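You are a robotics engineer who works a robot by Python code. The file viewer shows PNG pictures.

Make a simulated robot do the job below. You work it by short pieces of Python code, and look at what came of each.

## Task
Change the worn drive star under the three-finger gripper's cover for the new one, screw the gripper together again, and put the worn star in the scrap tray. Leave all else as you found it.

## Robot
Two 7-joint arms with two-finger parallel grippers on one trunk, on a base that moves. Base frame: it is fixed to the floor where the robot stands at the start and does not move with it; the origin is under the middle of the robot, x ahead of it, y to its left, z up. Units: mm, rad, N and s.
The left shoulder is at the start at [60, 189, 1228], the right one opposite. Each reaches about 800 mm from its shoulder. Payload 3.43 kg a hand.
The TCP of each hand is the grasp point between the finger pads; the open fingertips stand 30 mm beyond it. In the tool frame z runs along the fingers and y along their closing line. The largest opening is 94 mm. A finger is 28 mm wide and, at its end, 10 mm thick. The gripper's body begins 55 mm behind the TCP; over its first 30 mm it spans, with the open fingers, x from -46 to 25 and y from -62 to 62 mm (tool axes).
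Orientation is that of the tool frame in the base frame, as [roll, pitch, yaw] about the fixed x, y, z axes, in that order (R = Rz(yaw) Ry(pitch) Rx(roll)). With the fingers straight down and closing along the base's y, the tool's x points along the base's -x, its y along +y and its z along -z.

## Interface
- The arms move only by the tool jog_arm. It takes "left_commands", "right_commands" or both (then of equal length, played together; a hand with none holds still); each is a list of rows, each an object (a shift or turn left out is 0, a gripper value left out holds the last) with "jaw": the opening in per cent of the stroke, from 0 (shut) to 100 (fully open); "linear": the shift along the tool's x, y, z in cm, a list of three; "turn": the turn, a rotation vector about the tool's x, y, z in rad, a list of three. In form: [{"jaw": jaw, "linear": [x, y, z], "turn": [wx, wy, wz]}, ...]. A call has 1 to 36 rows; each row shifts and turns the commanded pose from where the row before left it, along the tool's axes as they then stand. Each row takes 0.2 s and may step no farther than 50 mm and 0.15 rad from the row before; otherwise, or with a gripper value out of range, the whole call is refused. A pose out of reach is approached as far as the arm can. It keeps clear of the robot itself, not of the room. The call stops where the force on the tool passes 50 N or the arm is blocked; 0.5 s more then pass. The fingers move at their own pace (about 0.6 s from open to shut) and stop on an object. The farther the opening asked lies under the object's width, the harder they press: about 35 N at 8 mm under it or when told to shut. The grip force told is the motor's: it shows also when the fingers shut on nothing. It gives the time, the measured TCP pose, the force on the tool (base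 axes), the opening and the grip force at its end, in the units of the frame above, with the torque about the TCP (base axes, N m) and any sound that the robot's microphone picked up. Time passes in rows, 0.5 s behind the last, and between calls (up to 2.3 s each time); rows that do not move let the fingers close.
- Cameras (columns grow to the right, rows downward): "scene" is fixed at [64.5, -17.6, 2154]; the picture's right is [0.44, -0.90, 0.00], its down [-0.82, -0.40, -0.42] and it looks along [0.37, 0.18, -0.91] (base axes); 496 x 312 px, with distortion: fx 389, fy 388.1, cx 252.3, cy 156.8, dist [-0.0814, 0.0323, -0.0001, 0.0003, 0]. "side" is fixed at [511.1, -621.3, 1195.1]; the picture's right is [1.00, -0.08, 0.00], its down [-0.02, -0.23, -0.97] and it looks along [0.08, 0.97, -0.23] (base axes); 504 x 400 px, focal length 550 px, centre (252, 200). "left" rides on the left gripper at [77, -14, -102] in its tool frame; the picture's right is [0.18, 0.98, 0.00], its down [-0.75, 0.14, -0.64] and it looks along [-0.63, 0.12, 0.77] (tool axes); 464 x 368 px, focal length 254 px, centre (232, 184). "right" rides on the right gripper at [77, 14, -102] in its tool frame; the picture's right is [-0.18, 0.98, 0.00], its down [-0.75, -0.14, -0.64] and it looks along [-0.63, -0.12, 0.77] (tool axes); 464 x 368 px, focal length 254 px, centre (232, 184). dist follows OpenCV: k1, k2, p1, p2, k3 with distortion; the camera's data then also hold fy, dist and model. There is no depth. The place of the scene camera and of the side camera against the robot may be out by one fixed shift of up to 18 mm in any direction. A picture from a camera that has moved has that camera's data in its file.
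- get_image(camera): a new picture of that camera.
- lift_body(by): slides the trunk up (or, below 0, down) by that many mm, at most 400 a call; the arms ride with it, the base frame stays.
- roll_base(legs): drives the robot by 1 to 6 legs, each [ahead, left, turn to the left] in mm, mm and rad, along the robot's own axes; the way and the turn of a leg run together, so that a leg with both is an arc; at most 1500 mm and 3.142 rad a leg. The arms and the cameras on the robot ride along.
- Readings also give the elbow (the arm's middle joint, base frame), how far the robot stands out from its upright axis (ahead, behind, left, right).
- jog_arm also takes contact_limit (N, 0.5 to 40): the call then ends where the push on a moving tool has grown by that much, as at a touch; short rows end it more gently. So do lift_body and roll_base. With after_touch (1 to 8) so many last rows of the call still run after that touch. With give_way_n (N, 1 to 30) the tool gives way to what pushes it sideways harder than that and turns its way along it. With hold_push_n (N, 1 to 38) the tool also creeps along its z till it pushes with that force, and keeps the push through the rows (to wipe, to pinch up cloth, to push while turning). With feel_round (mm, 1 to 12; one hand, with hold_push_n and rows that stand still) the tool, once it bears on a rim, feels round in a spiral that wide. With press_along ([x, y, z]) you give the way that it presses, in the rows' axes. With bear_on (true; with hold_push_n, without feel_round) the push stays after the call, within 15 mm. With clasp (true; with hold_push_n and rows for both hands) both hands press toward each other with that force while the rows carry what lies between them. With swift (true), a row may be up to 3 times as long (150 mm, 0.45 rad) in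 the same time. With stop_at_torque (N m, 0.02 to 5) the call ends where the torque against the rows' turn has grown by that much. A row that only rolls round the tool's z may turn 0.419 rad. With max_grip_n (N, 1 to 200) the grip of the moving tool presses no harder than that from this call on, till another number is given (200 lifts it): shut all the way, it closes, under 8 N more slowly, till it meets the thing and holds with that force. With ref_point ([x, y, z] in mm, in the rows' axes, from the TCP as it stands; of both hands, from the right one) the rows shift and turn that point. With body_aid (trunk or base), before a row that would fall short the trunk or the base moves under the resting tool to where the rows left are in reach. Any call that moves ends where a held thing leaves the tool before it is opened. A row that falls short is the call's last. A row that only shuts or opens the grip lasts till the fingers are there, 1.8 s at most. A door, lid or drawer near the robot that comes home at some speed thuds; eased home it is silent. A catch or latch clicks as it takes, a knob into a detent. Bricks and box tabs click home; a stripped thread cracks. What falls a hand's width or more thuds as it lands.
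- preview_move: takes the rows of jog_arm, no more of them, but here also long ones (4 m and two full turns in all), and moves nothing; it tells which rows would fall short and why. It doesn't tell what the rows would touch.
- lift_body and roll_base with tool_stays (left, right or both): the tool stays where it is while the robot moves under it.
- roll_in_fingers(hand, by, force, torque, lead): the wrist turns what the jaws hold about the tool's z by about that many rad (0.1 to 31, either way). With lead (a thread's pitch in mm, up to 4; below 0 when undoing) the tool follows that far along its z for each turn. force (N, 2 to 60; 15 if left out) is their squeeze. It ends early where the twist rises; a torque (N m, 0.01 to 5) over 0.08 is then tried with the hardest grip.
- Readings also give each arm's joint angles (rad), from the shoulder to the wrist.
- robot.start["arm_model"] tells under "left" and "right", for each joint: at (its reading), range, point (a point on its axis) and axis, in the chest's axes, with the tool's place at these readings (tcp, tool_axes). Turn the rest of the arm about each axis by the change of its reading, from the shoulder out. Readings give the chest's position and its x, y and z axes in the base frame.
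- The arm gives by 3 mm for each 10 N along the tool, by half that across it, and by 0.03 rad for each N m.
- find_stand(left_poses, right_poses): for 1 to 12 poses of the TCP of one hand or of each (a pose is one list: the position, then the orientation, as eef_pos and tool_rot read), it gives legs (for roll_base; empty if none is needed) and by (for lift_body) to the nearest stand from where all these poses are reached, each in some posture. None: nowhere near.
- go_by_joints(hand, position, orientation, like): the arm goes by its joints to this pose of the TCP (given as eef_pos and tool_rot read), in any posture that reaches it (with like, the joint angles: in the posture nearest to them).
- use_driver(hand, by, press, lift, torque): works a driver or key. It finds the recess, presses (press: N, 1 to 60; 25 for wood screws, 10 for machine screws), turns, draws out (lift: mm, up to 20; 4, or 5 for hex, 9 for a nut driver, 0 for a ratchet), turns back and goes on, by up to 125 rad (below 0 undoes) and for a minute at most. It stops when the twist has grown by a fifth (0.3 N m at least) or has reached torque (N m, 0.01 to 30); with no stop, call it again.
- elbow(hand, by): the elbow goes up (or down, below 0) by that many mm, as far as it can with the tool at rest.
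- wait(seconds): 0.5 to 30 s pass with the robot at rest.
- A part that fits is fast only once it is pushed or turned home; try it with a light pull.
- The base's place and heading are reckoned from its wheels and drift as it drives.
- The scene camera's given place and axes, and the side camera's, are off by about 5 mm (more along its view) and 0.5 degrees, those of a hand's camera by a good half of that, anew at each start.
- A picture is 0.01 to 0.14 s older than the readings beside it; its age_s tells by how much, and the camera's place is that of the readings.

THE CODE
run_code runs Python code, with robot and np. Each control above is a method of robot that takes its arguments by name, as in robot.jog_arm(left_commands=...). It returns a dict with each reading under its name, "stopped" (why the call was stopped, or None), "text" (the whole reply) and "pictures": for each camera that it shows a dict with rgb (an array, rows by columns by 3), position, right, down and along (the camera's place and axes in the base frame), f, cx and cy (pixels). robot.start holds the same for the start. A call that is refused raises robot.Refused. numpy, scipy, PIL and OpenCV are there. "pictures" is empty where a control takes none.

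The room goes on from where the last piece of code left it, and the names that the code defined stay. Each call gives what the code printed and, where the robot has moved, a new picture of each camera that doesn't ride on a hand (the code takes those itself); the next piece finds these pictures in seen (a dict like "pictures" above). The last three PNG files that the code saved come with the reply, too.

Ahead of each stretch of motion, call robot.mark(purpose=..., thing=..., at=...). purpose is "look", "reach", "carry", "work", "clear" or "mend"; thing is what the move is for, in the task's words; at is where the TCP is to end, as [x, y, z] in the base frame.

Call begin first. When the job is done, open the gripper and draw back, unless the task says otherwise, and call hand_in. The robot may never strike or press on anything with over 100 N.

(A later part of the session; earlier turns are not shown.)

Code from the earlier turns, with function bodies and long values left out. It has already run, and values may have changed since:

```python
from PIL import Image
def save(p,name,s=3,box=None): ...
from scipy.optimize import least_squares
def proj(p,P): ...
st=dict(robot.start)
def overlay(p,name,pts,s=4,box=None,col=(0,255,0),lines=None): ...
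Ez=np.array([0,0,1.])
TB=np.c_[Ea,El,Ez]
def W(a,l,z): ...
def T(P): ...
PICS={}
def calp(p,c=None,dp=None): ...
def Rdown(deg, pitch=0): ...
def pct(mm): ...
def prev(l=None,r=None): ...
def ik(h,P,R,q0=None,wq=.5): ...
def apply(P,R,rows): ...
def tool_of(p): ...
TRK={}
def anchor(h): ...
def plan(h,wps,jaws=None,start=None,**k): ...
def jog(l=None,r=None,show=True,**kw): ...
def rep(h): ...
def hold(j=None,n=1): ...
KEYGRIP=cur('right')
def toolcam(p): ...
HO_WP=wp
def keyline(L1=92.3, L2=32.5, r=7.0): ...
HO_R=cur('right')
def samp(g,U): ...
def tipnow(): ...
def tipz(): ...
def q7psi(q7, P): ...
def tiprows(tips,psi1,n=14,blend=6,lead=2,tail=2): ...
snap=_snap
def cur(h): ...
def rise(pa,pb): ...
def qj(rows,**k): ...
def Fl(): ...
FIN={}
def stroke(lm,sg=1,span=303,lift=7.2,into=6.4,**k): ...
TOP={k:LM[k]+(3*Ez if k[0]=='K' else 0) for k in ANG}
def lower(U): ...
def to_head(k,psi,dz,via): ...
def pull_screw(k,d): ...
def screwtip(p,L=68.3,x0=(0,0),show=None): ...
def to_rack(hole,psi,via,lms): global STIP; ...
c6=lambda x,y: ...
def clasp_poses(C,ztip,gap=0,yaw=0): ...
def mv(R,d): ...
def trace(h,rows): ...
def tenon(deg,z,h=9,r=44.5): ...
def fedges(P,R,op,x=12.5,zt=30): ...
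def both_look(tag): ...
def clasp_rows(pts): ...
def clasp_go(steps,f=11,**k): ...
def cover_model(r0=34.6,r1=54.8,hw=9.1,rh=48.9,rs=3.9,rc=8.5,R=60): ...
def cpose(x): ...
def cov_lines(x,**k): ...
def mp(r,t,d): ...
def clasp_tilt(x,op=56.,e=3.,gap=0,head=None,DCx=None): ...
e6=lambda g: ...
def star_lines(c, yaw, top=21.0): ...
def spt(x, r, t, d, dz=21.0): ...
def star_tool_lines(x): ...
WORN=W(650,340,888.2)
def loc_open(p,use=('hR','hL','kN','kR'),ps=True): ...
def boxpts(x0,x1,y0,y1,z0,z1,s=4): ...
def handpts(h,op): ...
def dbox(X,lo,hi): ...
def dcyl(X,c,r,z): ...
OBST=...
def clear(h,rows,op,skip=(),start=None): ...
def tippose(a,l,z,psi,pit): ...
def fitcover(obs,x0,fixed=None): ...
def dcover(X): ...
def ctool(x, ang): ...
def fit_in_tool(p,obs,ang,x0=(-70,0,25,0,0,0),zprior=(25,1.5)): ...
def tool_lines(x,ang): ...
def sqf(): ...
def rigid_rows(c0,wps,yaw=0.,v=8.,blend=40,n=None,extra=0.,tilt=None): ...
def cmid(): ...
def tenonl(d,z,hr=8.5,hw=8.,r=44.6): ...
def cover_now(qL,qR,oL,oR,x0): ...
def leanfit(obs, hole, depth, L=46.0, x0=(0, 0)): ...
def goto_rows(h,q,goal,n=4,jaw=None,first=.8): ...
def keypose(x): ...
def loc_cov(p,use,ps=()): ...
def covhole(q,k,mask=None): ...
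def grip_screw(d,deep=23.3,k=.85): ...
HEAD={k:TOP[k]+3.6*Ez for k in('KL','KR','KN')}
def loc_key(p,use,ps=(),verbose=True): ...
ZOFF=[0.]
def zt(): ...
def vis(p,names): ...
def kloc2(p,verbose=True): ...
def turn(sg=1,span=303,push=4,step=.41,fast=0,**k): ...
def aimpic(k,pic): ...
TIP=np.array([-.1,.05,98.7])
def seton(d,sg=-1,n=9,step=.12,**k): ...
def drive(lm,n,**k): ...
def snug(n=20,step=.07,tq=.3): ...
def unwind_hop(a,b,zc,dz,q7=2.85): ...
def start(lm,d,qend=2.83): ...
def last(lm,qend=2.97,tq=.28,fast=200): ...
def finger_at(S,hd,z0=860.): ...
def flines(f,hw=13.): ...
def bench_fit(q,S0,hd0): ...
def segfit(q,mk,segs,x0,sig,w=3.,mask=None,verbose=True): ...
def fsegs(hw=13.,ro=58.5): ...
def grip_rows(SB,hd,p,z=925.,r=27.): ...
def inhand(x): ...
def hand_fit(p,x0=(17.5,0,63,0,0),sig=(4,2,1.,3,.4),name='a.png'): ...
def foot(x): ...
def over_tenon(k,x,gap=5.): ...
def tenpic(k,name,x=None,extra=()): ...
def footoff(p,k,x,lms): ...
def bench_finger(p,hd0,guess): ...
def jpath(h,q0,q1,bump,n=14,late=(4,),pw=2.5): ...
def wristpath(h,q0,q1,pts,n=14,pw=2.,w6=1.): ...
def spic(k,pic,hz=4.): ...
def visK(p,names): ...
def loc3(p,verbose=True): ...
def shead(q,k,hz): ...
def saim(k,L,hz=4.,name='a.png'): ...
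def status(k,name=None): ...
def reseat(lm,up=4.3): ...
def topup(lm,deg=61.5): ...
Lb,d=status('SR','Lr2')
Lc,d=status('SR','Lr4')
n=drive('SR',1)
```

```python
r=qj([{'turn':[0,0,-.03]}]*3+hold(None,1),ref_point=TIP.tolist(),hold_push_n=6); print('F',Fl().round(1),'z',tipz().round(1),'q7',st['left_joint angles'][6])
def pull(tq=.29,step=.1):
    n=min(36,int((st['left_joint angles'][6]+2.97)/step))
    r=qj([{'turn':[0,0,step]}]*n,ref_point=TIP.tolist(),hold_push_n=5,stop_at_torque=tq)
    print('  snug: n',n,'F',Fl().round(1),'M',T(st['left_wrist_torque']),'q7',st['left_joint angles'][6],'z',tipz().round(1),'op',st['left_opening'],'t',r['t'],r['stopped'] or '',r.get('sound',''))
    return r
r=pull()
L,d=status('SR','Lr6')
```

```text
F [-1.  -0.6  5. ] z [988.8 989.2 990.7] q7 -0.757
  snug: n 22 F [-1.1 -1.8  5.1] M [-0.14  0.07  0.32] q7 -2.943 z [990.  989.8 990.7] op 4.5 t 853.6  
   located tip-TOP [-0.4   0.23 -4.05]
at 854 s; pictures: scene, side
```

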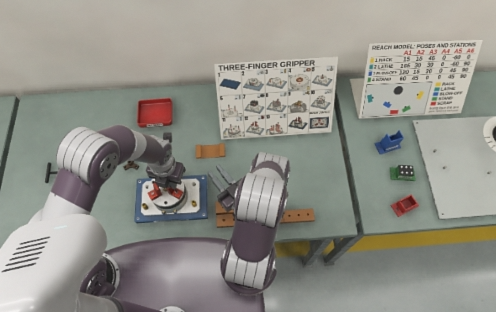

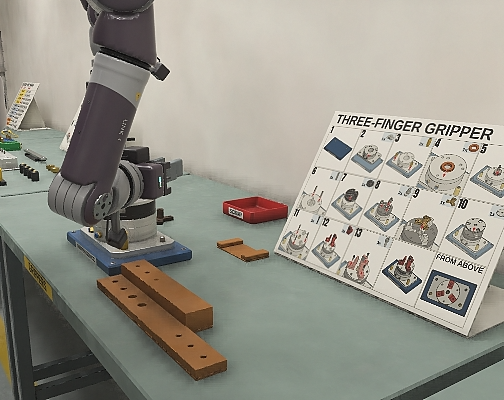

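```python
rows=unwind_hop('SR','SF',1007,8.,q7=2.97)
print(trace('left',rows).round(0).T); prev(rows,None)
robot.mark(purpose='reach',thing='key to the far finger\'s screw',at=(HEAD['SF']+101*Ez).tolist())
r=jog(rows,None,swift=True)
L=spic('SF','Ls0'); d=saim('SF',L,3.6)
```

```text
[[ 485.  485.  485.  485.  489.  494.  500.  505.  510.  516.  521.  526.  531.  536.  541.  544.  546.  547.  548.  550.  551.  551.  551.]
 [ 147.  147.  147.  147.  145.  143.  141.  138.  137.  138.  140.  143.  145.  148.  151.  155.  161.  167.  172.  178.  183.  185.  185.]
 [1089. 1092. 1097. 1102. 1106. 1106. 1106. 1106. 1106. 1106. 1106. 1106. 1106. 1106. 1106. 1106. 1106. 1106. 1106. 1106. 1106. 1102. 1100.]]
23 0 every row is in reach
t 858.4 stopped: None {}
  left [ 551.33  184.38 1099.73] tilt [-1.  3.] psi 146.9 | -cmd [ 0.1 -0.3 -0.2] | F [-0.  -0.4 -1. ] M [ 0.01  0.02 -0.02] op 4.3 gf 34.6 q [-0.354, 0.386, 0.56, 1.658, -0.005, 0.534, 2.913]
locate [ 0.98  0.72  0.3  -0.72  0.8   0.41] res {'p1': 0.2, 'p3': 0.0, 'KR': 0.2}
head-axis [ 0.08 -0.16  3.6 ] dr 0.02 tip-head [-0.85 -0.24  4.07] tip-axis [-0.77 -0.4   7.67]
at 858 s; pictures: scene, side, b.png, a.png
```

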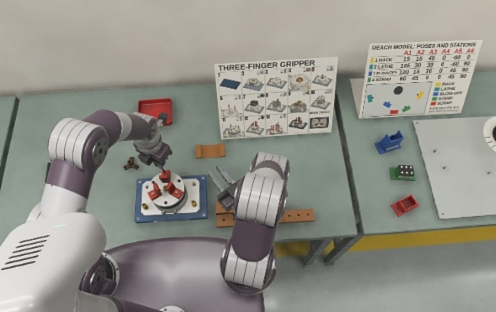

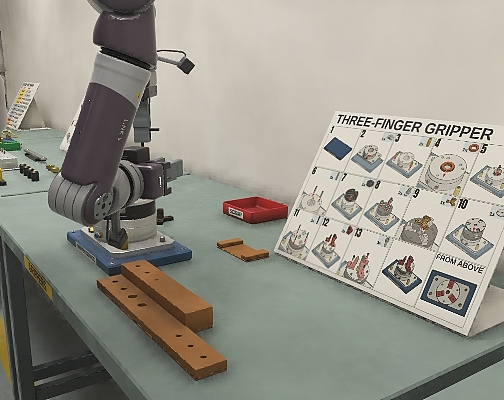

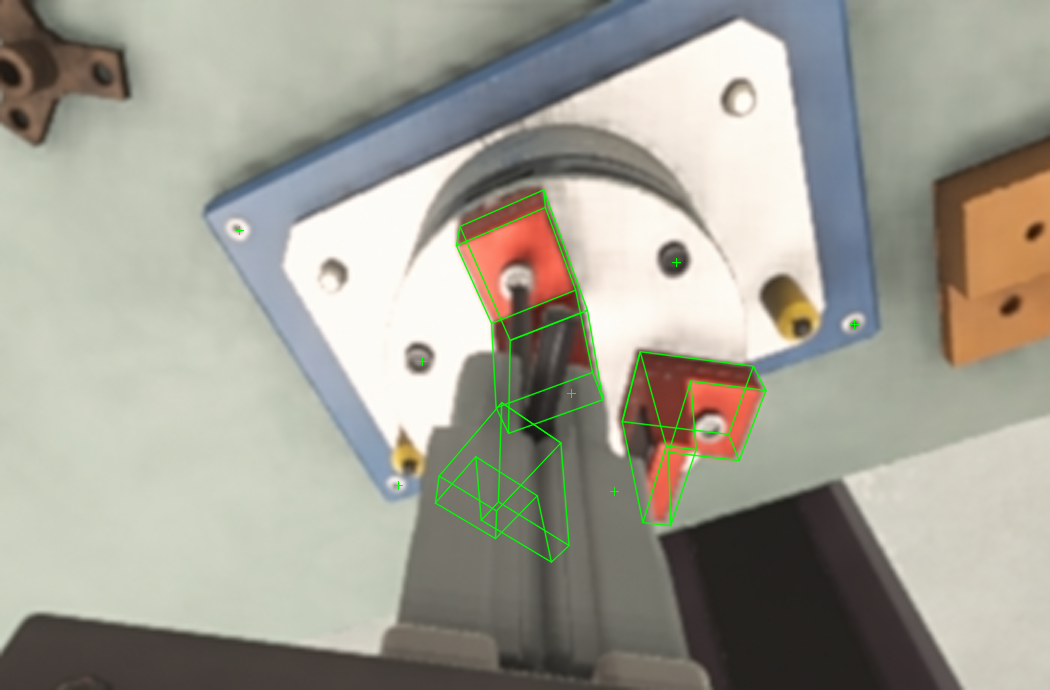

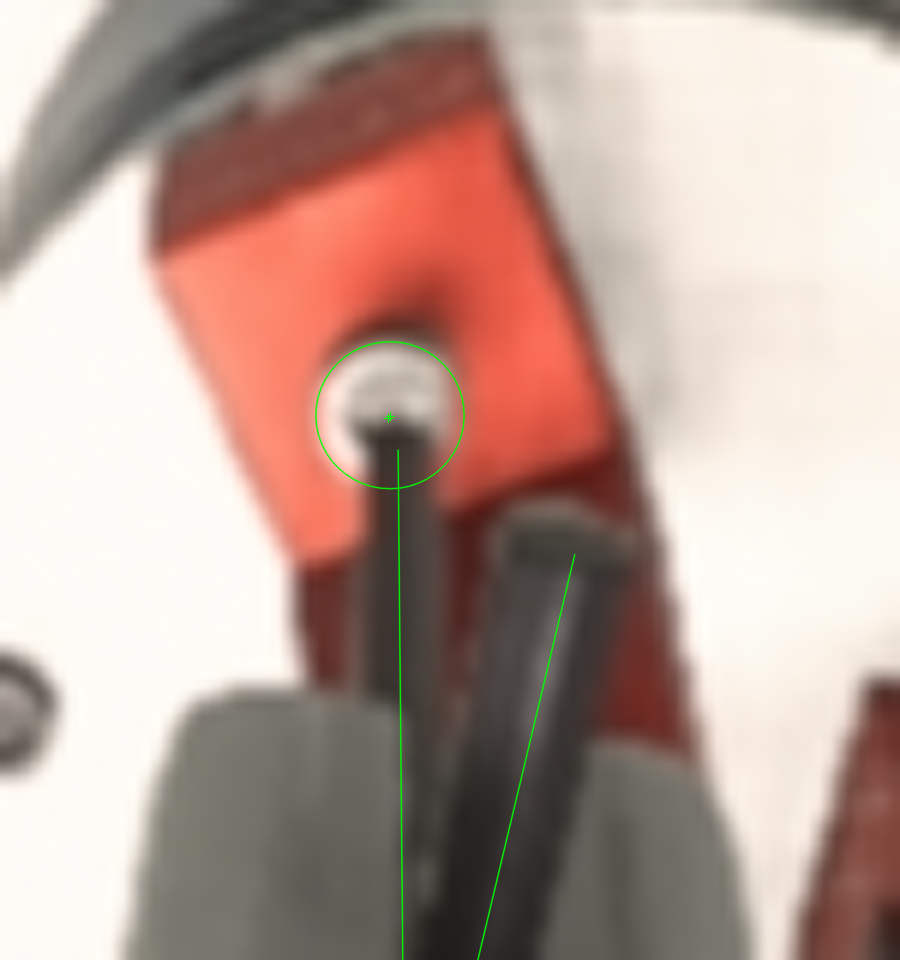

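```python
ZOFF[0]=TOP['SF'][2]+7.67-tipz()[:2].mean()
robot.mark(purpose='work',thing='tighten the far finger\'s screw with the key',at=(TOP['SF']+96*Ez).tolist())
ok=start('SF',np.array([-.9,-.25,4.3]),qend=2.88)
La,d=status('SF','Ls1'); print('zt',zt())
saim('SF',La,2.9);
```

```text
on: F [-0.6  0.3  4.3] side [-0.6  0.7] z 997.7 | end: F [-0.9  0.7  5.4] side [-0.6  0.7] Mz 0.0 z [993.2 993.6 994.2] mean 993.39 tip [552.1 185.3] q7 -2.882 op 4.3 t 863.0  
   located tip-TOP [-0.   -0.84 -0.21]
zt 993.3072563577947
locate [ 0.52  0.79  1.65 -0.17 -3.01  7.36] res {'p2': 0.5, 'p3': 0.2, 'KL': 0.3, 'KR': 0.1}
head-axis [ 0.07 -0.54  2.9 ] dr -0.03 tip-head [-0.07 -0.31 -3.11] tip-axis [-0.   -0.84 -0.21]
at 863 s; pictures: scene, side, a.png
```

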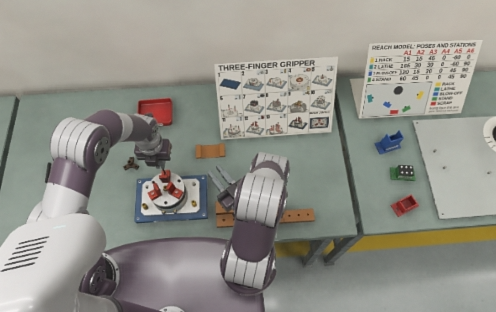

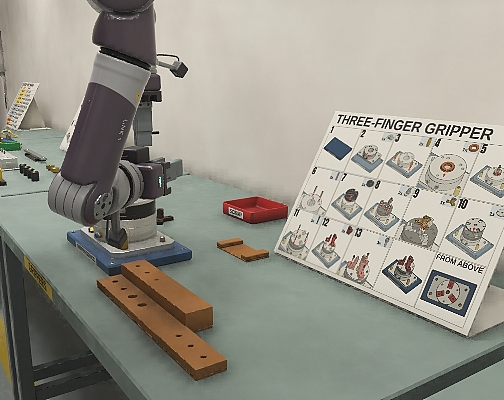

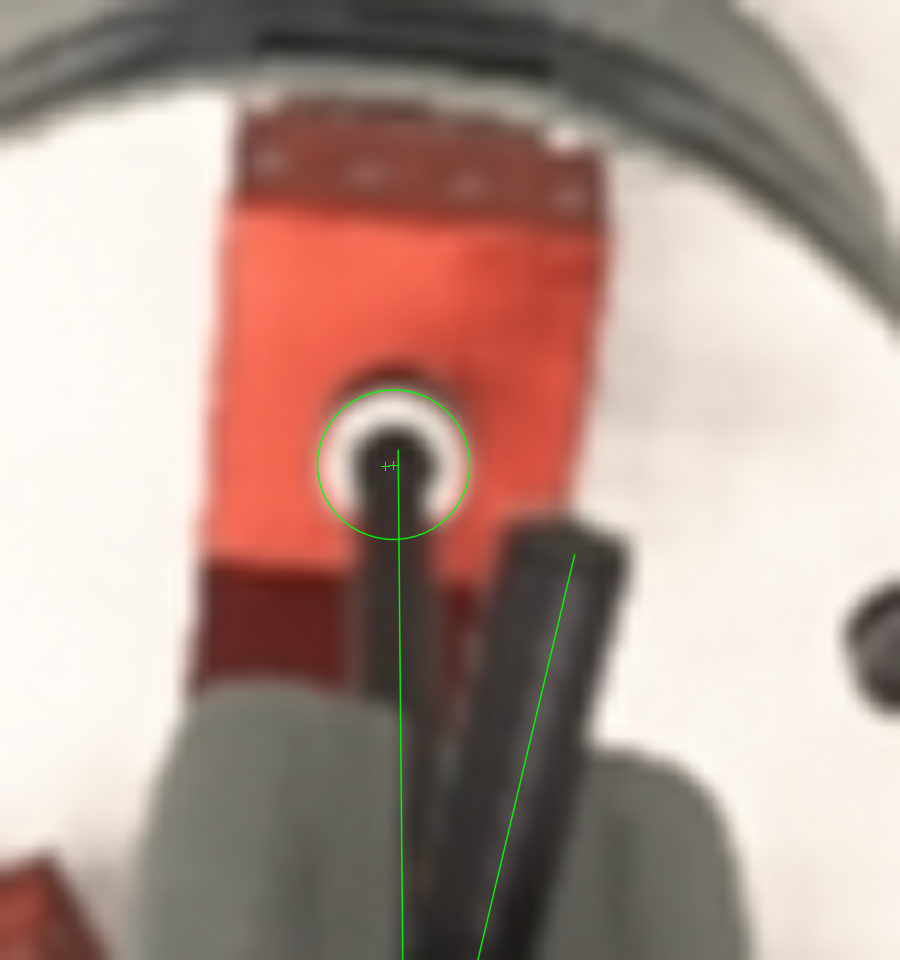

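```python
FIN['SF']=np.array([-.5,.5])
def drive(lm,n,tq=.1,**k):
    pa=snap('left',n=3)
    for i in range(n):
        ok=stroke(lm,-1,span=303,lift=6.4,into=5.6,stop_at_torque=tq,**k)
        if not ok: return i
        pb=snap('left',n=3); print('      rise %.2f'%rise(pa,pb)); pa=pb
    return n
n=drive('SF',3); print(n)
if n==3: print(stroke('SF',-1,span=303,lift=6.4,into=5.6,stop_at_torque=.27,step=.25,fast=200))
L,d=status('SF','Ls2')
```

```text
in: F [-0.5  0.2  1.5] side [-0.5 -0.1] z [993.1 992.9 995. ]  | end: F [ 1.  -0.1  3.2] side [-0. -0.] Mz 0.0 z [991.7 992.2 994. ] mean 991.95 tip [552.2 184.9] q7 -2.902 op 4.3 t 870.4  
      rise -0.76
  in: F [-0.8  0.1  0.9] side [-0.4  0.7] z [992.3 992.4 994.3]  | end: F [1.3 1.2 2.9] side [0.2 0.9] Mz -0.01 z [992.5 992.2 992.8] mean 992.36 tip [551.7 184.7] q7 -2.883 op 4.3 t 877.9  
      rise -0.82
  in: F [-0.1 -0.   2. ] side [-0.4  0.2] z [991.1 991.4 993.2]  | end: F [-1.7 -0.5  1.7] side [-1.  -0.4] Mz 0.01 z [991.  990.5 992.5] mean 990.74 tip [552.6 185.2] q7 -2.901 op 4.3 t 885.4  
      rise -0.90
3
  in: F [-1.   0.5  1.8] side [-1.2  0.7] z [992.2 992.1 992.6]  | end: F [-1.6  0.4  5.7] side [-1.3  0.1] Mz 0.17 z [990.4 990.3 991.5] mean 990.34 tip [552.9 185.1] q7 -2.899 op 4.3 t 893.4  
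True
   located tip-TOP [ 0.29 -1.17 -3.07]
at 893 s; pictures: scene, side
```

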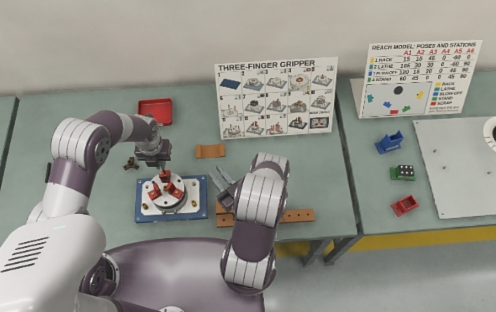

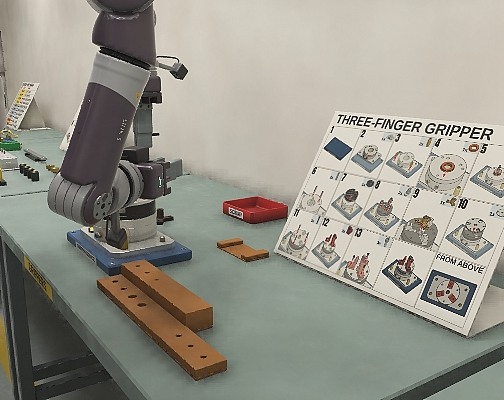

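```python
r=topup('SF',65.5)
L,d=status('SF','Ls3')
```

```text
in: F [-1.6  0.7 13.4] side [-1.5  0.5] z [994.2 993.9 993.8] q7 -1.747
   located [ 0.02 -1.72  0.34] seen [-0.03 -1.83  0.  ]
  reseat: F [-1.6 -1.6  1.3] z [989.7 989.2 991.2]
  snug: n 13 F [-1.8 -2.   2.8] M [-0.19  0.01  0.3 ] q7 -2.92 z [990.2 990.5 991.2] op 4.5 t 900.7  
   located tip-TOP [ 1.02 -0.22 -3.09]
at 901 s; pictures: scene, side
```

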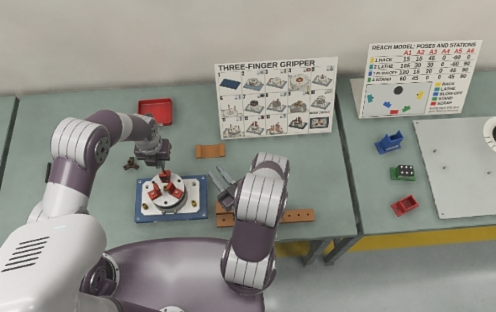

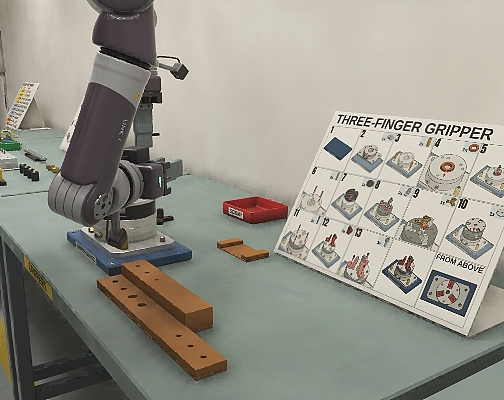

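```python
anchor('right'); anchor('left')
KSH=HO_R[0]+HO_R[1]@np.array([27.4,0,24.4])     # where the key's tip is to be
pre=[{'linear':[0,0,-.06],'turn':[0,0,-.05]}]
keep=TRK['left']['cmd']; TRK['left']['cmd']=apply(*keep,pre); t0=tipnow()
ps1=q7psi(-.47,KSH); ps1=-55+360*round((ps1+55)/360)
ll=pre+tiprows([np.r_[t0[:2],1005.],W(590,165,1006),KSH+W(2,18,3),KSH],ps1,n=8,lead=2,tail=1,blend=12); TRK['left']['cmd']=keep
rr=hold(None,6)+plan('right',[(HO_R[0]-24*HO_R[1][:,2],HO_R[1])],n=7)
print(trace('left',ll).round(0).T); print(trace('right',rr).round(0).T); res=prev(ll,rr)
assert 'every row' in res['text']
robot.mark(purpose='carry',thing='key, from the left hand to the right',at=HO_R[0].tolist())
r=jog(ll,rr,swift=True)
p=snap('right','RH0',n=8); PL,RL=cur('left'); KL_=PL+(TIP+keyline())@RL.T
overlay(calp(p),'a.png',[KL_[0]],4,(130,0,350,230),lines=[KL_])
L=snap('left','LH0',n=8); PR,RR=cur('right')
overlay(calp(L),'b.png',[PR+RR@np.array([x,y,30.]) for x in(-12.7,12.7) for y in(-11,11)],3,(60,0,410,230))
s=snap('side'); overlay(calp(s),'c.png',[KL_[0]],6,(130,70,260,230),lines=[KL_])
```

```text
[[ 554.  554.  561.  573.  586.  595.  601.  608.  614.  619.  619.  618.]
 [ 186.  186.  182.  174.  167.  155.  142.  129.  115.  102.   91.   86.]
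 [1090. 1096. 1104. 1104. 1104. 1104. 1102. 1100. 1099. 1097. 1095. 1095.]]
[[ 507.  507.  507.  507.  507.  507.  513.  525.  538.  551.  564.  574.  579.]
 [   7.    7.    7.    7.    7.    7.   11.   19.   29.   38.   47.   55.   58.]
 [1046. 1046. 1046. 1046. 1046. 1046. 1044. 1041. 1036. 1032. 1028. 1025. 1023.]]
12 13 every row is in reach
t 903.7 stopped: None {}
  left [ 616.47   84.25 1091.26] tilt [1. 5.] psi -55.6 | -cmd [-0.9 -0.7 -1.6] | F [-0.4  0.1 -0.1] M [ 0.01 -0.   -0.05] op 4.2 gf 35.1 q [-0.506, 0.723, 0.396, 1.244, -0.007, 0.778, -0.469]
  right [ 579.14   57.08 1023.38] tilt [824. 567.] psi -137.2 | -cmd [ 0.3 -0.4  0.2] | F [-0.1  0.2 -0.8] M [-0.01  0.03 -0.02] op 21.7 gf 0.1 q [-0.024, 0.833, 1.347, 1.152, -0.579, -1.737, -0.105]
at 904 s; pictures: scene, side, a.png, b.png, c.png
```

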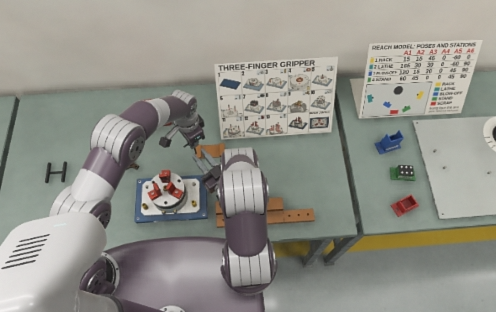

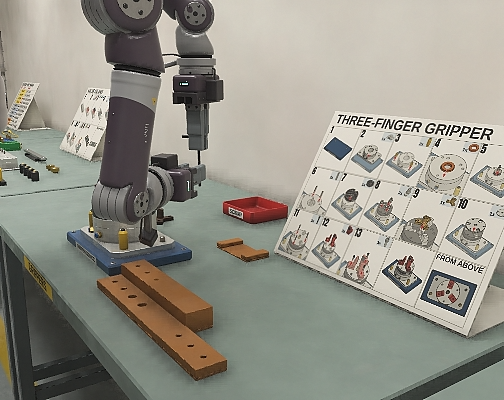

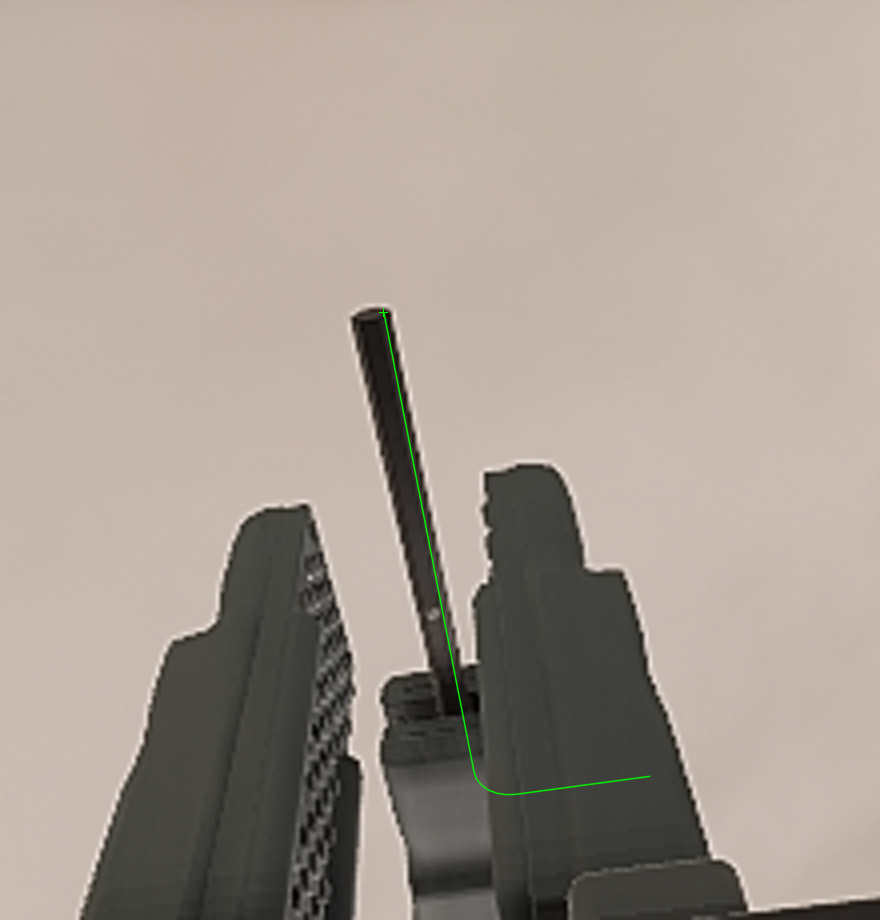

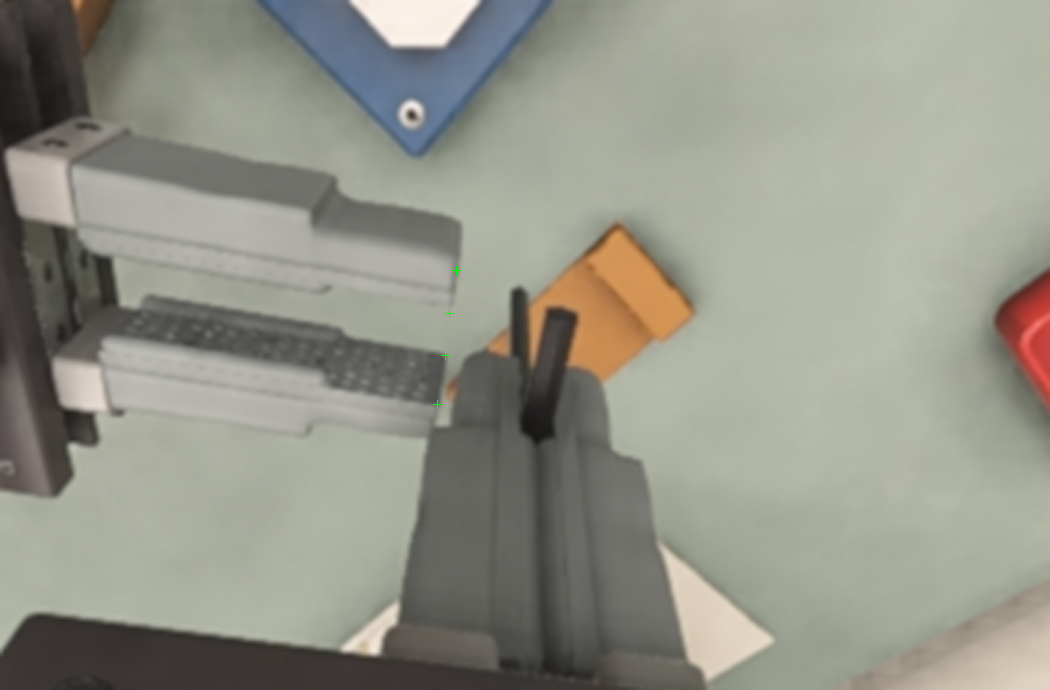

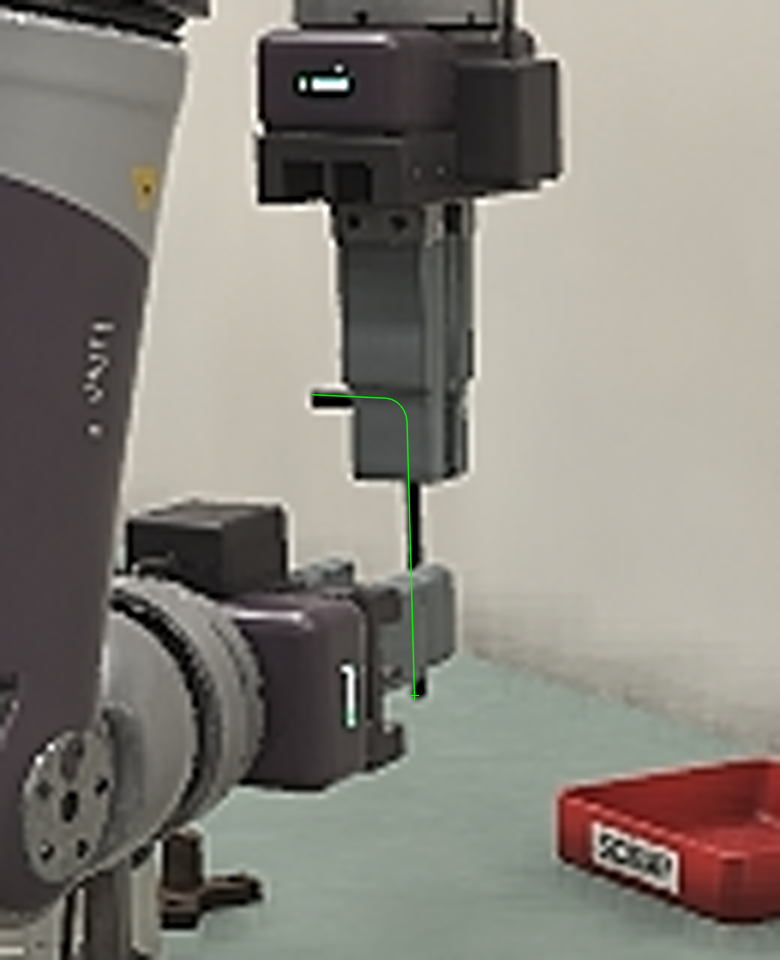

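```python
p=PICS['RH0']; Pp,Rp=tool_of(p); tc=toolcam(p)
Kt=(KL_-Pp)@Rp; print('predicted in right tool: tip',Kt[0].round(2),'bend',Kt[1].round(2),'leg end',Kt[-1].round(2))
g=p['rgb'].astype(float).sum(2)
def shaft_y(p,xs,z):
    tc=toolcam(p); g=p['rgb'].astype(float).sum(2); out=[]
    for x in xs:
        ys=np.linspace(-7,7,141); v=samp(g,proj(tc,np.c_[0*ys+x,ys,0*ys+z])); w=np.clip((np.median(np.r_[v[:8],v[-8:]])+v.min())/2-v,0,None)>0
        out.append((x,ys[w].mean().round(2),(np.ptp(ys[w])).round(1)))
    return out
print(shaft_y(p,[26,20,12,4,-4,-12],Kt[0][2]))
# depth from the left camera: right fingertips' edge against the key
L=PICS['LH0']; tcl=toolcam(L); PL0,RL0=tool_of(L)
print('key in left frame vs right TCP in left frame',((PR-PL0)@RL0).round(1),'tips',((PR+RR[:,2]*30-PL0)@RL0).round(1))
print([k for k in PICS if PICS[k].get('cam')=='scene'], list(robot.start['pictures']))
a=robot.start['pictures']['scene']['rgb']; b=snap('scene','SC2')['rgb']
save(a,'a.png',2); save(b,'b.png',2)
```

```text
predicted in right tool: tip [31.06  1.34 47.27] bend [-54.24   1.12  47.19] leg end [-61.33  33.6   47.29]
[(26, np.float64(-0.45), np.float64(5.1)), (20, np.float64(-0.5), np.float64(5.2)), (12, np.float64(-0.4), np.float64(5.2)), (4, np.float64(-0.2), np.float64(5.2)), (-4, np.float64(-0.3), np.float64(5.4)), (-12, np.float64(-0.25), np.float64(5.1))]
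key in left frame vs right TCP in left frame [ -1.7 -46.9  67.5] tips [ -1.7 -16.9  67.5]
['C1', 'C0', 'Cx', 'Cc3', 'Cw0', 'Cp1', 'Cp2'] ['scene', 'right', 'left', 'side']
at 904 s; pictures: a.png, b.png
```

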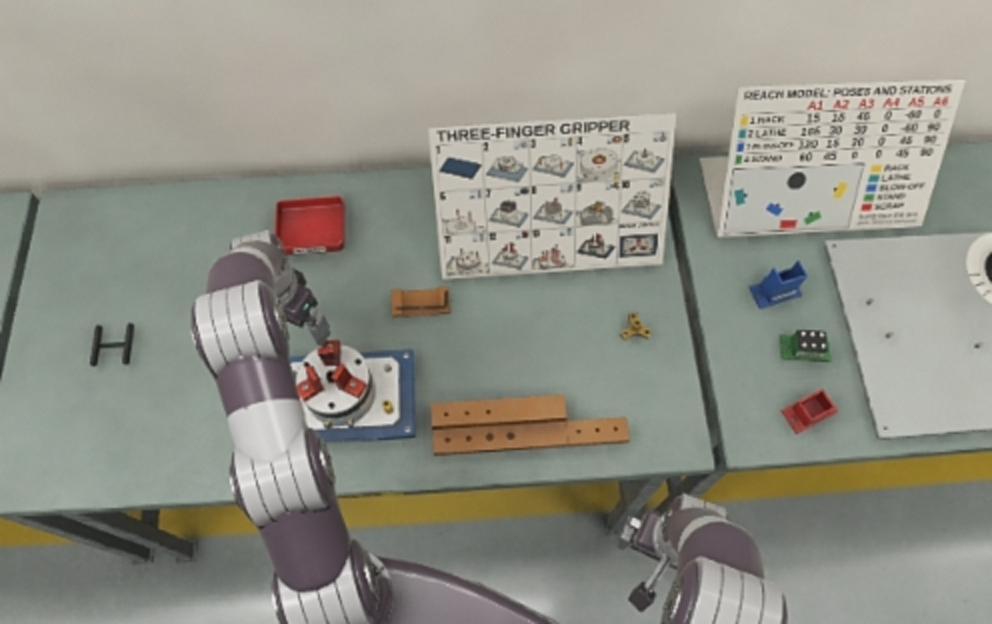

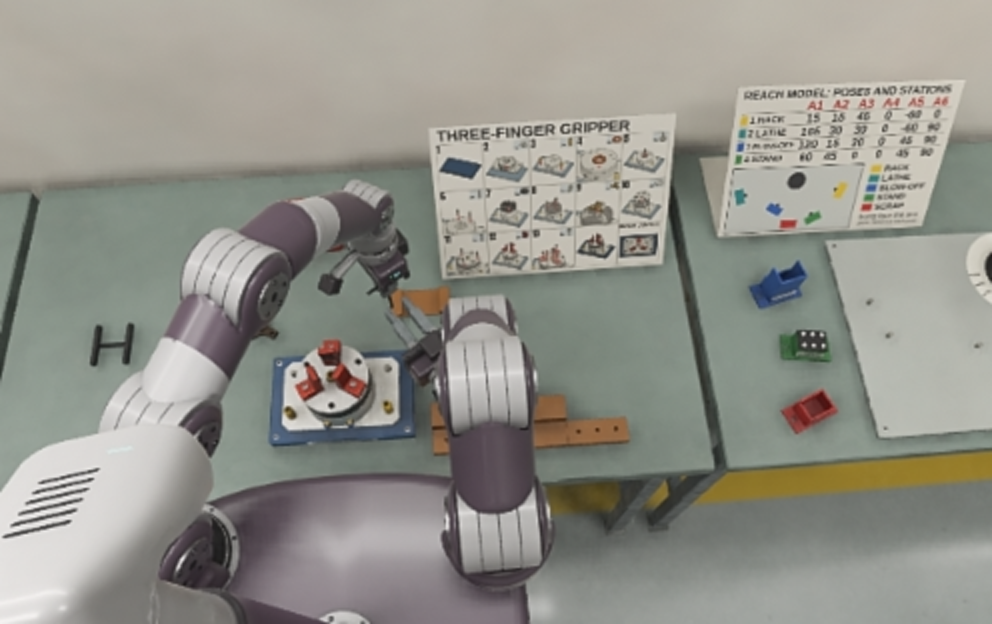

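```python
robot.mark(purpose='reach',thing='key in the left hand',at=HO_R[0].tolist())
r=jog(None,[{'linear':[0.05,-.02,.9]},{'linear':[0,0,.95]},{'linear':[0,0,.42],'jaw':pct(16)},{'linear':[0,0,0],'jaw':pct(12)}]+hold(0,2))
rep('left')
p=snap('right','RH1',n=8); PL,RL=cur('left'); KL_=PL+(TIP+keyline())@RL.T; Pp,Rp=tool_of(p); Kt=(KL_-Pp)@Rp; print(Kt[0].round(2),Kt[1].round(2))
ims=[overlay(toolcam(PICS[k]),None,[np.array([27.4,0,24.4])],5,(170,50,290,200),lines=[np.array([[27.4,0,24.4],[-60,0,24.4]])]) for k in('R5','RH1')]
Image.fromarray(np.hstack(ims)).save('a.png')
L=snap('left','LH1',n=6); save(L,'b.png',5,(140,50,300,170))
```

```text
t 906.0 stopped: None {'left_mean force': [0.25, -0.28, -0.05], 'right_mean force': [-0.57, 0.34, -0.16]}
  right [ 597.86   70.31 1024.14] tilt [822. 570.] psi 133.0 | -cmd [0.2 0.  0.9] | F [-0.8  1.2  0.2] M [-0.13 -0.1  -0.02] op 4.6 gf 35.1 q [-0.077, 0.88, 1.299, 1.1, -0.525, -1.689, -0.073]
  left [ 616.62   84.28 1091.25] tilt [0. 7.] psi -55.7 | -cmd [-0.7 -0.7 -1.6] | F [ 1.1 -1.3 -0.2] M [0.04 0.06 0.01] op 4.2 gf 35.1 q [-0.506, 0.744, 0.382, 1.251, -0.007, 0.766, -0.469]
[31.62  0.71 24.1 ] [-53.67   0.02  23.76]
at 906 s; pictures: scene, side, a.png, b.png
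```

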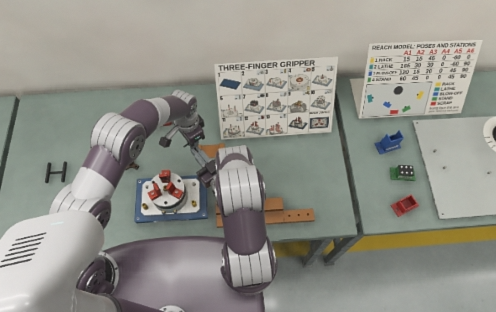

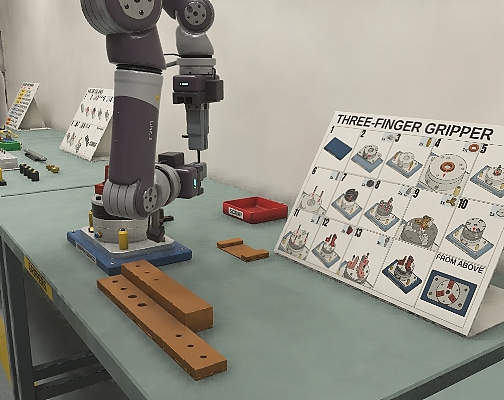

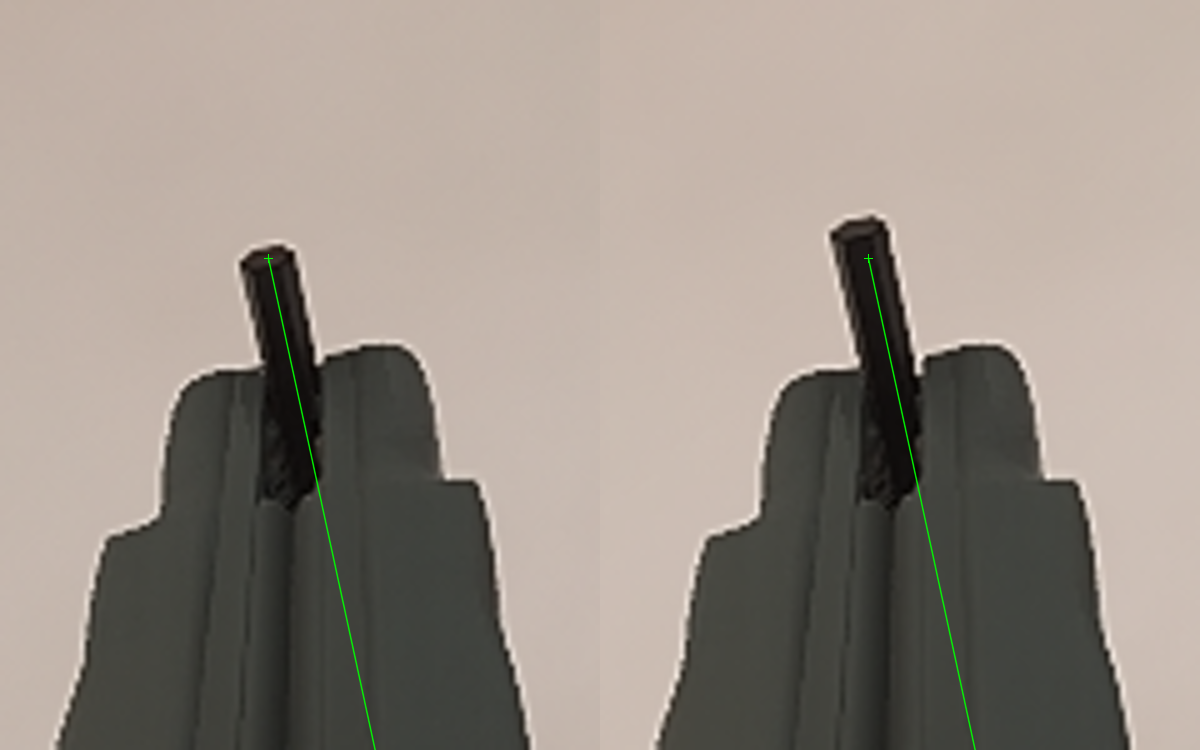

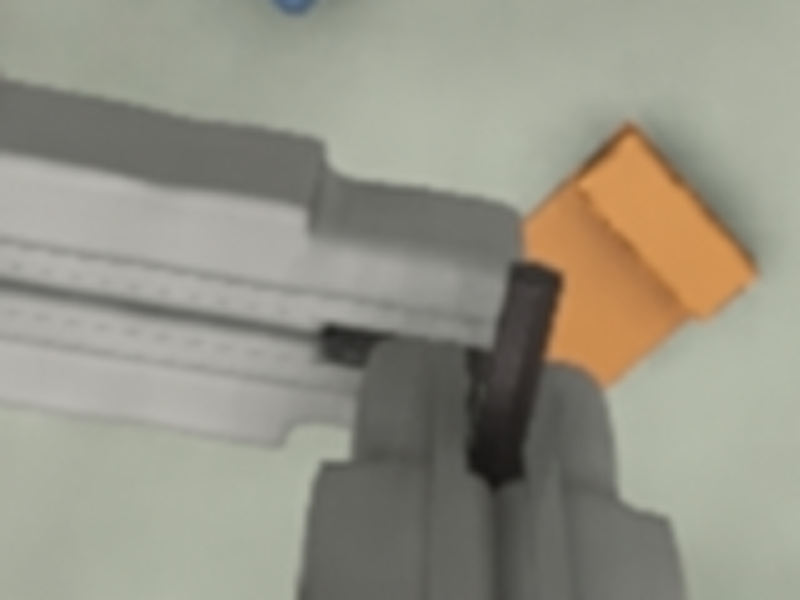

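```python
def rect(c,ha,hl,z,yaw=0.):
    cs,sn=np.cos(np.radians(yaw)),np.sin(np.radians(yaw)); return np.array([W(c[0]+cs*x-sn*y,c[1]+sn*x+cs*y,z) for x,y in((-ha,-hl),(ha,-hl),(ha,hl),(-ha,hl),(-ha,-hl))])
S=calp(snap('side','SH1',n=8)); C0=calp(PICS['C0'])
ln=[rect((841,282),55,65,z) for z in(860,890)]
overlay(S,'a.png',None,10,(215,185,300,232),lines=ln)
overlay(C0,'b.png',None,12,(128,88,185,135),lines=ln)
for pitch in(25,30,35,40):
    for X in(W(835,282,884),W(650,340,882)):
        R=Rdown(0,pitch); P=X-R[:,2]*24; qq,e=ik('left',P,R,[0,1.2,.4,.8,0,.3,0]); print(pitch,T(P).round(0),qq.round(2),round(e,1))
print(T(WORN) if np.size(WORN)==3 else WORN)
```

```text
25 [825. 282. 906.] [-0.06  1.72  0.05  0.44 -0.04  0.49  0.09] 0.0
25 [640. 340. 904.] [ 0.07  0.94  0.79  1.25 -0.13 -0.27  0.06] 0.0
30 [823. 282. 905.] [-0.06  1.58  0.22  0.53 -0.09  0.29  0.14] 0.0
30 [638. 340. 903.] [ 0.08  0.92  0.85  1.25 -0.11 -0.41  0.03] 0.0
35 [821. 282. 904.] [-0.07  1.49  0.41  0.49 -0.21  0.15  0.26] 0.0
35 [636. 340. 902.] [ 0.08  0.92  0.9   1.25 -0.1  -0.55  0.01] 0.0
40 [820. 282. 902.] [-0.07  1.54  0.18  0.82  0.37 -0.1  -0.32] 0.0
40 [635. 340. 900.] [ 0.09  0.94  0.96  1.23 -0.1  -0.68  0.01] 0.0
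[650.  340.  888.2]
at 906 s; pictures: a.png, b.png
```

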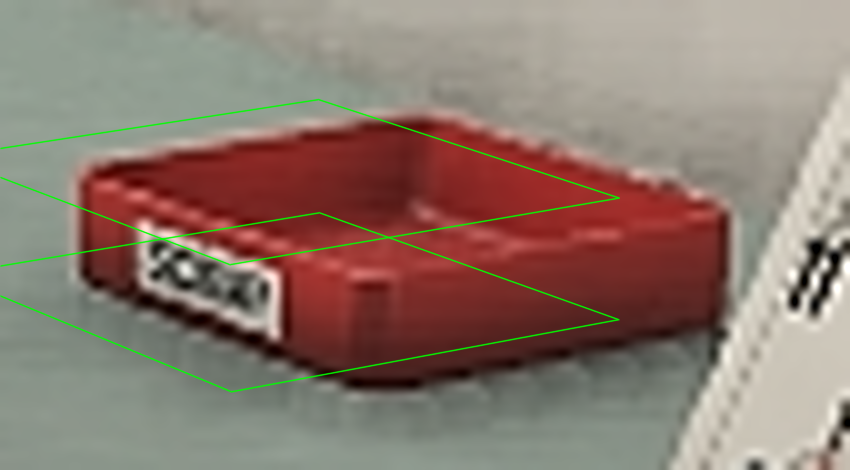

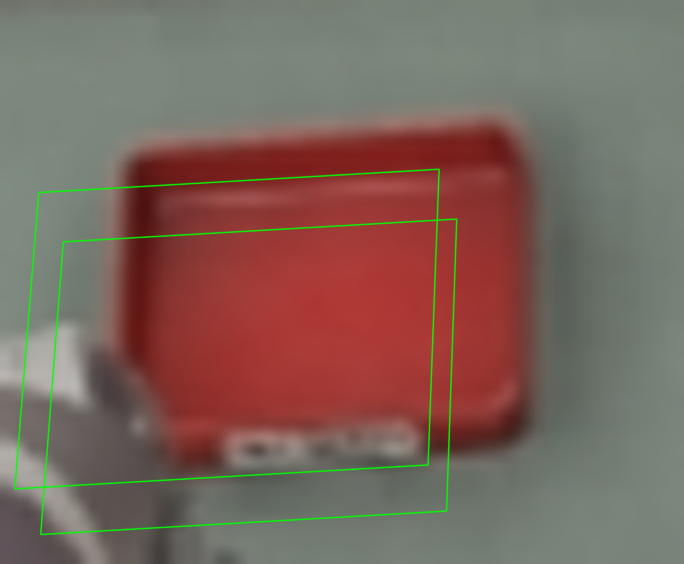

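```python
obsS={(-1,1,1):(222.0,202.0),(-1,-1,1):(252.2,212.7),(1,-1,1):(288.7,205.7),(1,1,1):(257.5,196.0),(-1,-1,0):(252,224.5),(1,-1,0):(288.3,217.5),(-1,1,0):(222.1,213.5)}
obsC={(1,1,1):(138.2,100.3),(1,-1,1):(171.3,97.6),(-1,-1,0):(172.6,125.1)}
def corner(x,k):
    cs,sn=np.cos(x[5]),np.sin(x[5]); a,l=k[0]*x[2],k[1]*x[3]; return W(x[0]+cs*a-sn*l,x[1]+sn*a+cs*l,860+k[2]*x[4])
f=lambda x:np.concatenate([proj(c,corner(x,k))[0]-uv for c,o in((S,obsS),(C0,obsC)) for k,uv in o.items()])
s=least_squares(f,[860,257,55,65,30,0]); TR=s.x; print(TR,np.abs(s.fun).max())
ln=[rect(TR[:2],TR[2],TR[3],z,np.degrees(TR[5])) for z in(860,860+TR[4])]
overlay(S,'a.png',None,10,(215,185,300,232),lines=ln); overlay(calp(PICS['Rx0']),'b.png',None,4,(0,80,200,220),lines=ln)
for pitch in(30,35,40,45):
    for X in(W(TR[0]-8,TR[1]+8,885),W(TR[0],TR[1],885),W(650,340,882)):
        R=Rdown(-4,pitch); P=X-R[:,2]*24; qq,e=ik('left',P,R,[0,1.2,.4,.8,0,.3,0]); print(pitch,T(P).round(0),qq.round(2),round(e,1))
```

```text
[859.22 256.22  53.11  63.87  29.81   0.02] 0.7275608581991833
30 [839. 265. 906.] [-0.08  1.78  0.    0.41  0.    0.42  0.  ] 0.0
30 [847. 257. 906.] [-0.09  1.97 -0.21  0.34 -0.01  0.51  0.02] 3.5
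30 [638. 341. 903.] [ 0.1   0.94  0.83  1.27 -0.23 -0.42  0.05] 0.0
35 [837. 265. 905.] [-0.08  1.64  0.18  0.49  0.    0.21  0.  ] 0.0
35 [845. 257. 905.] [-0.09  1.74  0.08  0.43 -0.03  0.28  0.04] 0.0
35 [636. 341. 902.] [ 0.11  0.93  0.89  1.26 -0.21 -0.55  0.03] 0.0
40 [836. 265. 903.] [-0.08  1.58  0.29  0.54  0.    0.04 -0.  ] 0.0
40 [844. 257. 903.] [-0.1   1.64  0.23  0.47 -0.09  0.1   0.1 ] 0.0
40 [635. 341. 900.] [ 0.12  0.94  0.94  1.24 -0.2  -0.68  0.01] 0.0
45 [834. 265. 902.] [-0.08  1.54  0.36  0.56  0.   -0.11  0.  ] 0.0
45 [842. 257. 902.] [-0.1   1.62  0.24  0.57  0.14 -0.08 -0.12] 0.0
45 [633. 341. 899.] [ 0.13  0.96  0.99  1.21 -0.21 -0.8  -0.  ] 0.0
at 906 s; pictures: a.png, b.png
```

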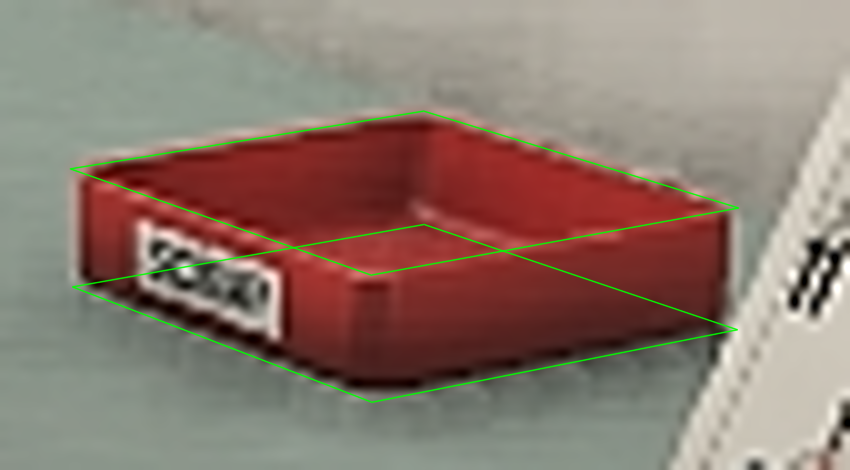

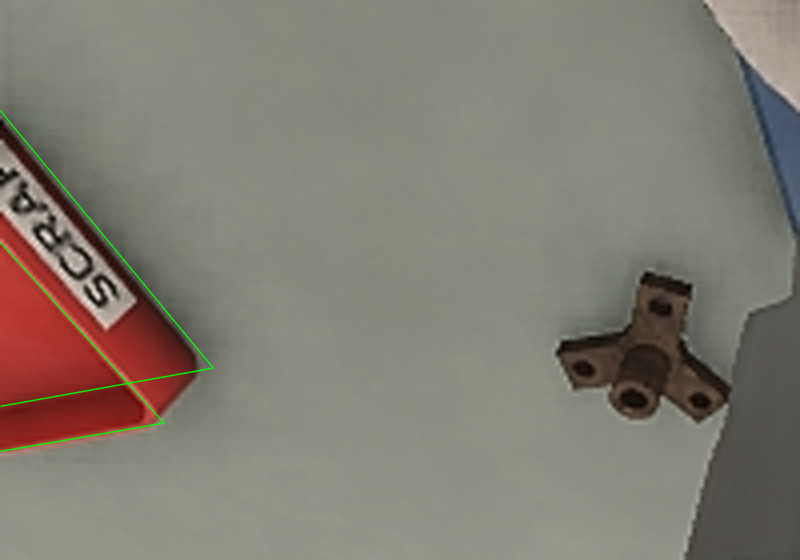

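```python
anchor('left'); anchor('right')
PITCH=37; RS=Rdown(3.9,PITCH); PS=W(650,340,883)-RS[:,2]*24
P,R=TRK['left']['cmd']
ll=hold(pct(26),2)+plan('left',[(P+38*Ez,R),(P+W(-6,60,52),Rdown(-45,4)),(PS-RS[:,2]*110+W(0,-20,20),Rdown(0,32)),(PS-RS[:,2]*42,RS)],jaws=[(1.5,pct(36))],blend=20,v=32,w=.11)
KT=np.array([30.8,0,24.2]); PK=KEYGRIP[0]+KEYGRIP[1]@(np.array([27.4,0,24.4])-KT); RK=Rdown(-92.6)
rr=hold(None,5)+plan('right',HO_WP[::-1][1:]+[(np.r_[PK[:2],950.],RK),(PK+14*Ez,RK)],blend=8,v=30,w=.14)
print(trace('left',ll).round(0).T); print(trace('right',rr).round(0).T); res=prev(ll,rr)
clear('left',ll,36); clear('right',rr,5)
# least distance between the two hands (and the key) along the way
def poses(h,rows,n):
    P,R=TRK[h]['cmd']; o=[]
    for i in range(n):
        if i<len(rows): P,R=apply(P,R,[rows[i]])
        o.append((P,R))
    return o
from scipy.spatial import cKDTree
n=max(len(ll),len(rr)); hl=np.vstack(list(handpts('left',26).values())); keyp=np.vstack([KT+np.c_[-np.linspace(0,92,30),np.zeros(30),np.zeros(30)],KT+np.c_[np.full(10,-92),np.linspace(0,32,10),np.zeros(10)]]); hr=np.vstack(list(handpts('right',5).values())+[keyp])
print([round(cKDTree(a[0]+hl@a[1].T).query(b[0]+hr@b[1].T)[0].min()) for a,b in zip(poses('left',ll,n),poses('right',rr,n))])
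print([round(min(fn((b[0]+keyp@b[1].T)@TB).min() for fn in OBST.values())) for b in poses('right',rr,n)])
```

```text
[[ 617.  617.  617.  616.  613.  609.  605.  600.  595.  590.  586.  581.  576.  572.  580.  595.  605.  610.]
 [  84.   84.   84.   92.  121.  149.  169.  189.  208.  228.  248.  267.  287.  307.  320.  328.  334.  337.]
 [1091. 1091. 1105. 1129. 1138. 1138. 1124. 1109. 1093. 1078. 1062. 1047. 1032. 1016.  991.  964.  945.  936.]]
[[ 598.  598.  598.  598.  598.  604.  616.  628.  636.  644.  650.  655.  659.  662.  664.  666.  668.  669.  670.  671.  670.  669.  668.  668.  671.  671.
   671.]
 [  70.   70.   70.   70.   70.   72.   74.   74.   72.   69.   66.   62.   57.   53.   50.   46.   44.   43.   42.   43.   45.   48.   53.   57.   60.   61.
    61.]
 [1024. 1024. 1024. 1024. 1024. 1022. 1019. 1014. 1010. 1007. 1004. 1000.  997.  994.  990.  987.  984.  980.  977.  974.  971.  968.  966.  961.  948.  926.
   915.]]
18 27 left hand would fall short: row 13, 14, 15, 17 (row 13: joint 3 at its end (1 is at the shoulder); short by 11.0 mm and 0.052 rad; another posture of the arm reaches the last pose; with body_aid the robot looks for a place from which the rows are in reach)
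left {('tip', 'worn'): (15.6, 17)}
right {('cam', 'rack'): (15.0, 0), ('tip', 'rest'): (13.5, 26)}
[12, 12, 12, 17, 22, 28, 41, 68, 81, 85, 103, 120, 134, 152, 152, 151, 150, 146, 141, 137, 136, 136, 131, 128, 127, 126, 126]
[83, 83, 83, 83, 83, 91, 97, 99, 99, 99, 96, 93, 91, 88, 68, 62, 54, 49, 46, 45, 46, 49, 54, 57, 51, 29, 19]
at 906 s; pictures: scene, side
```

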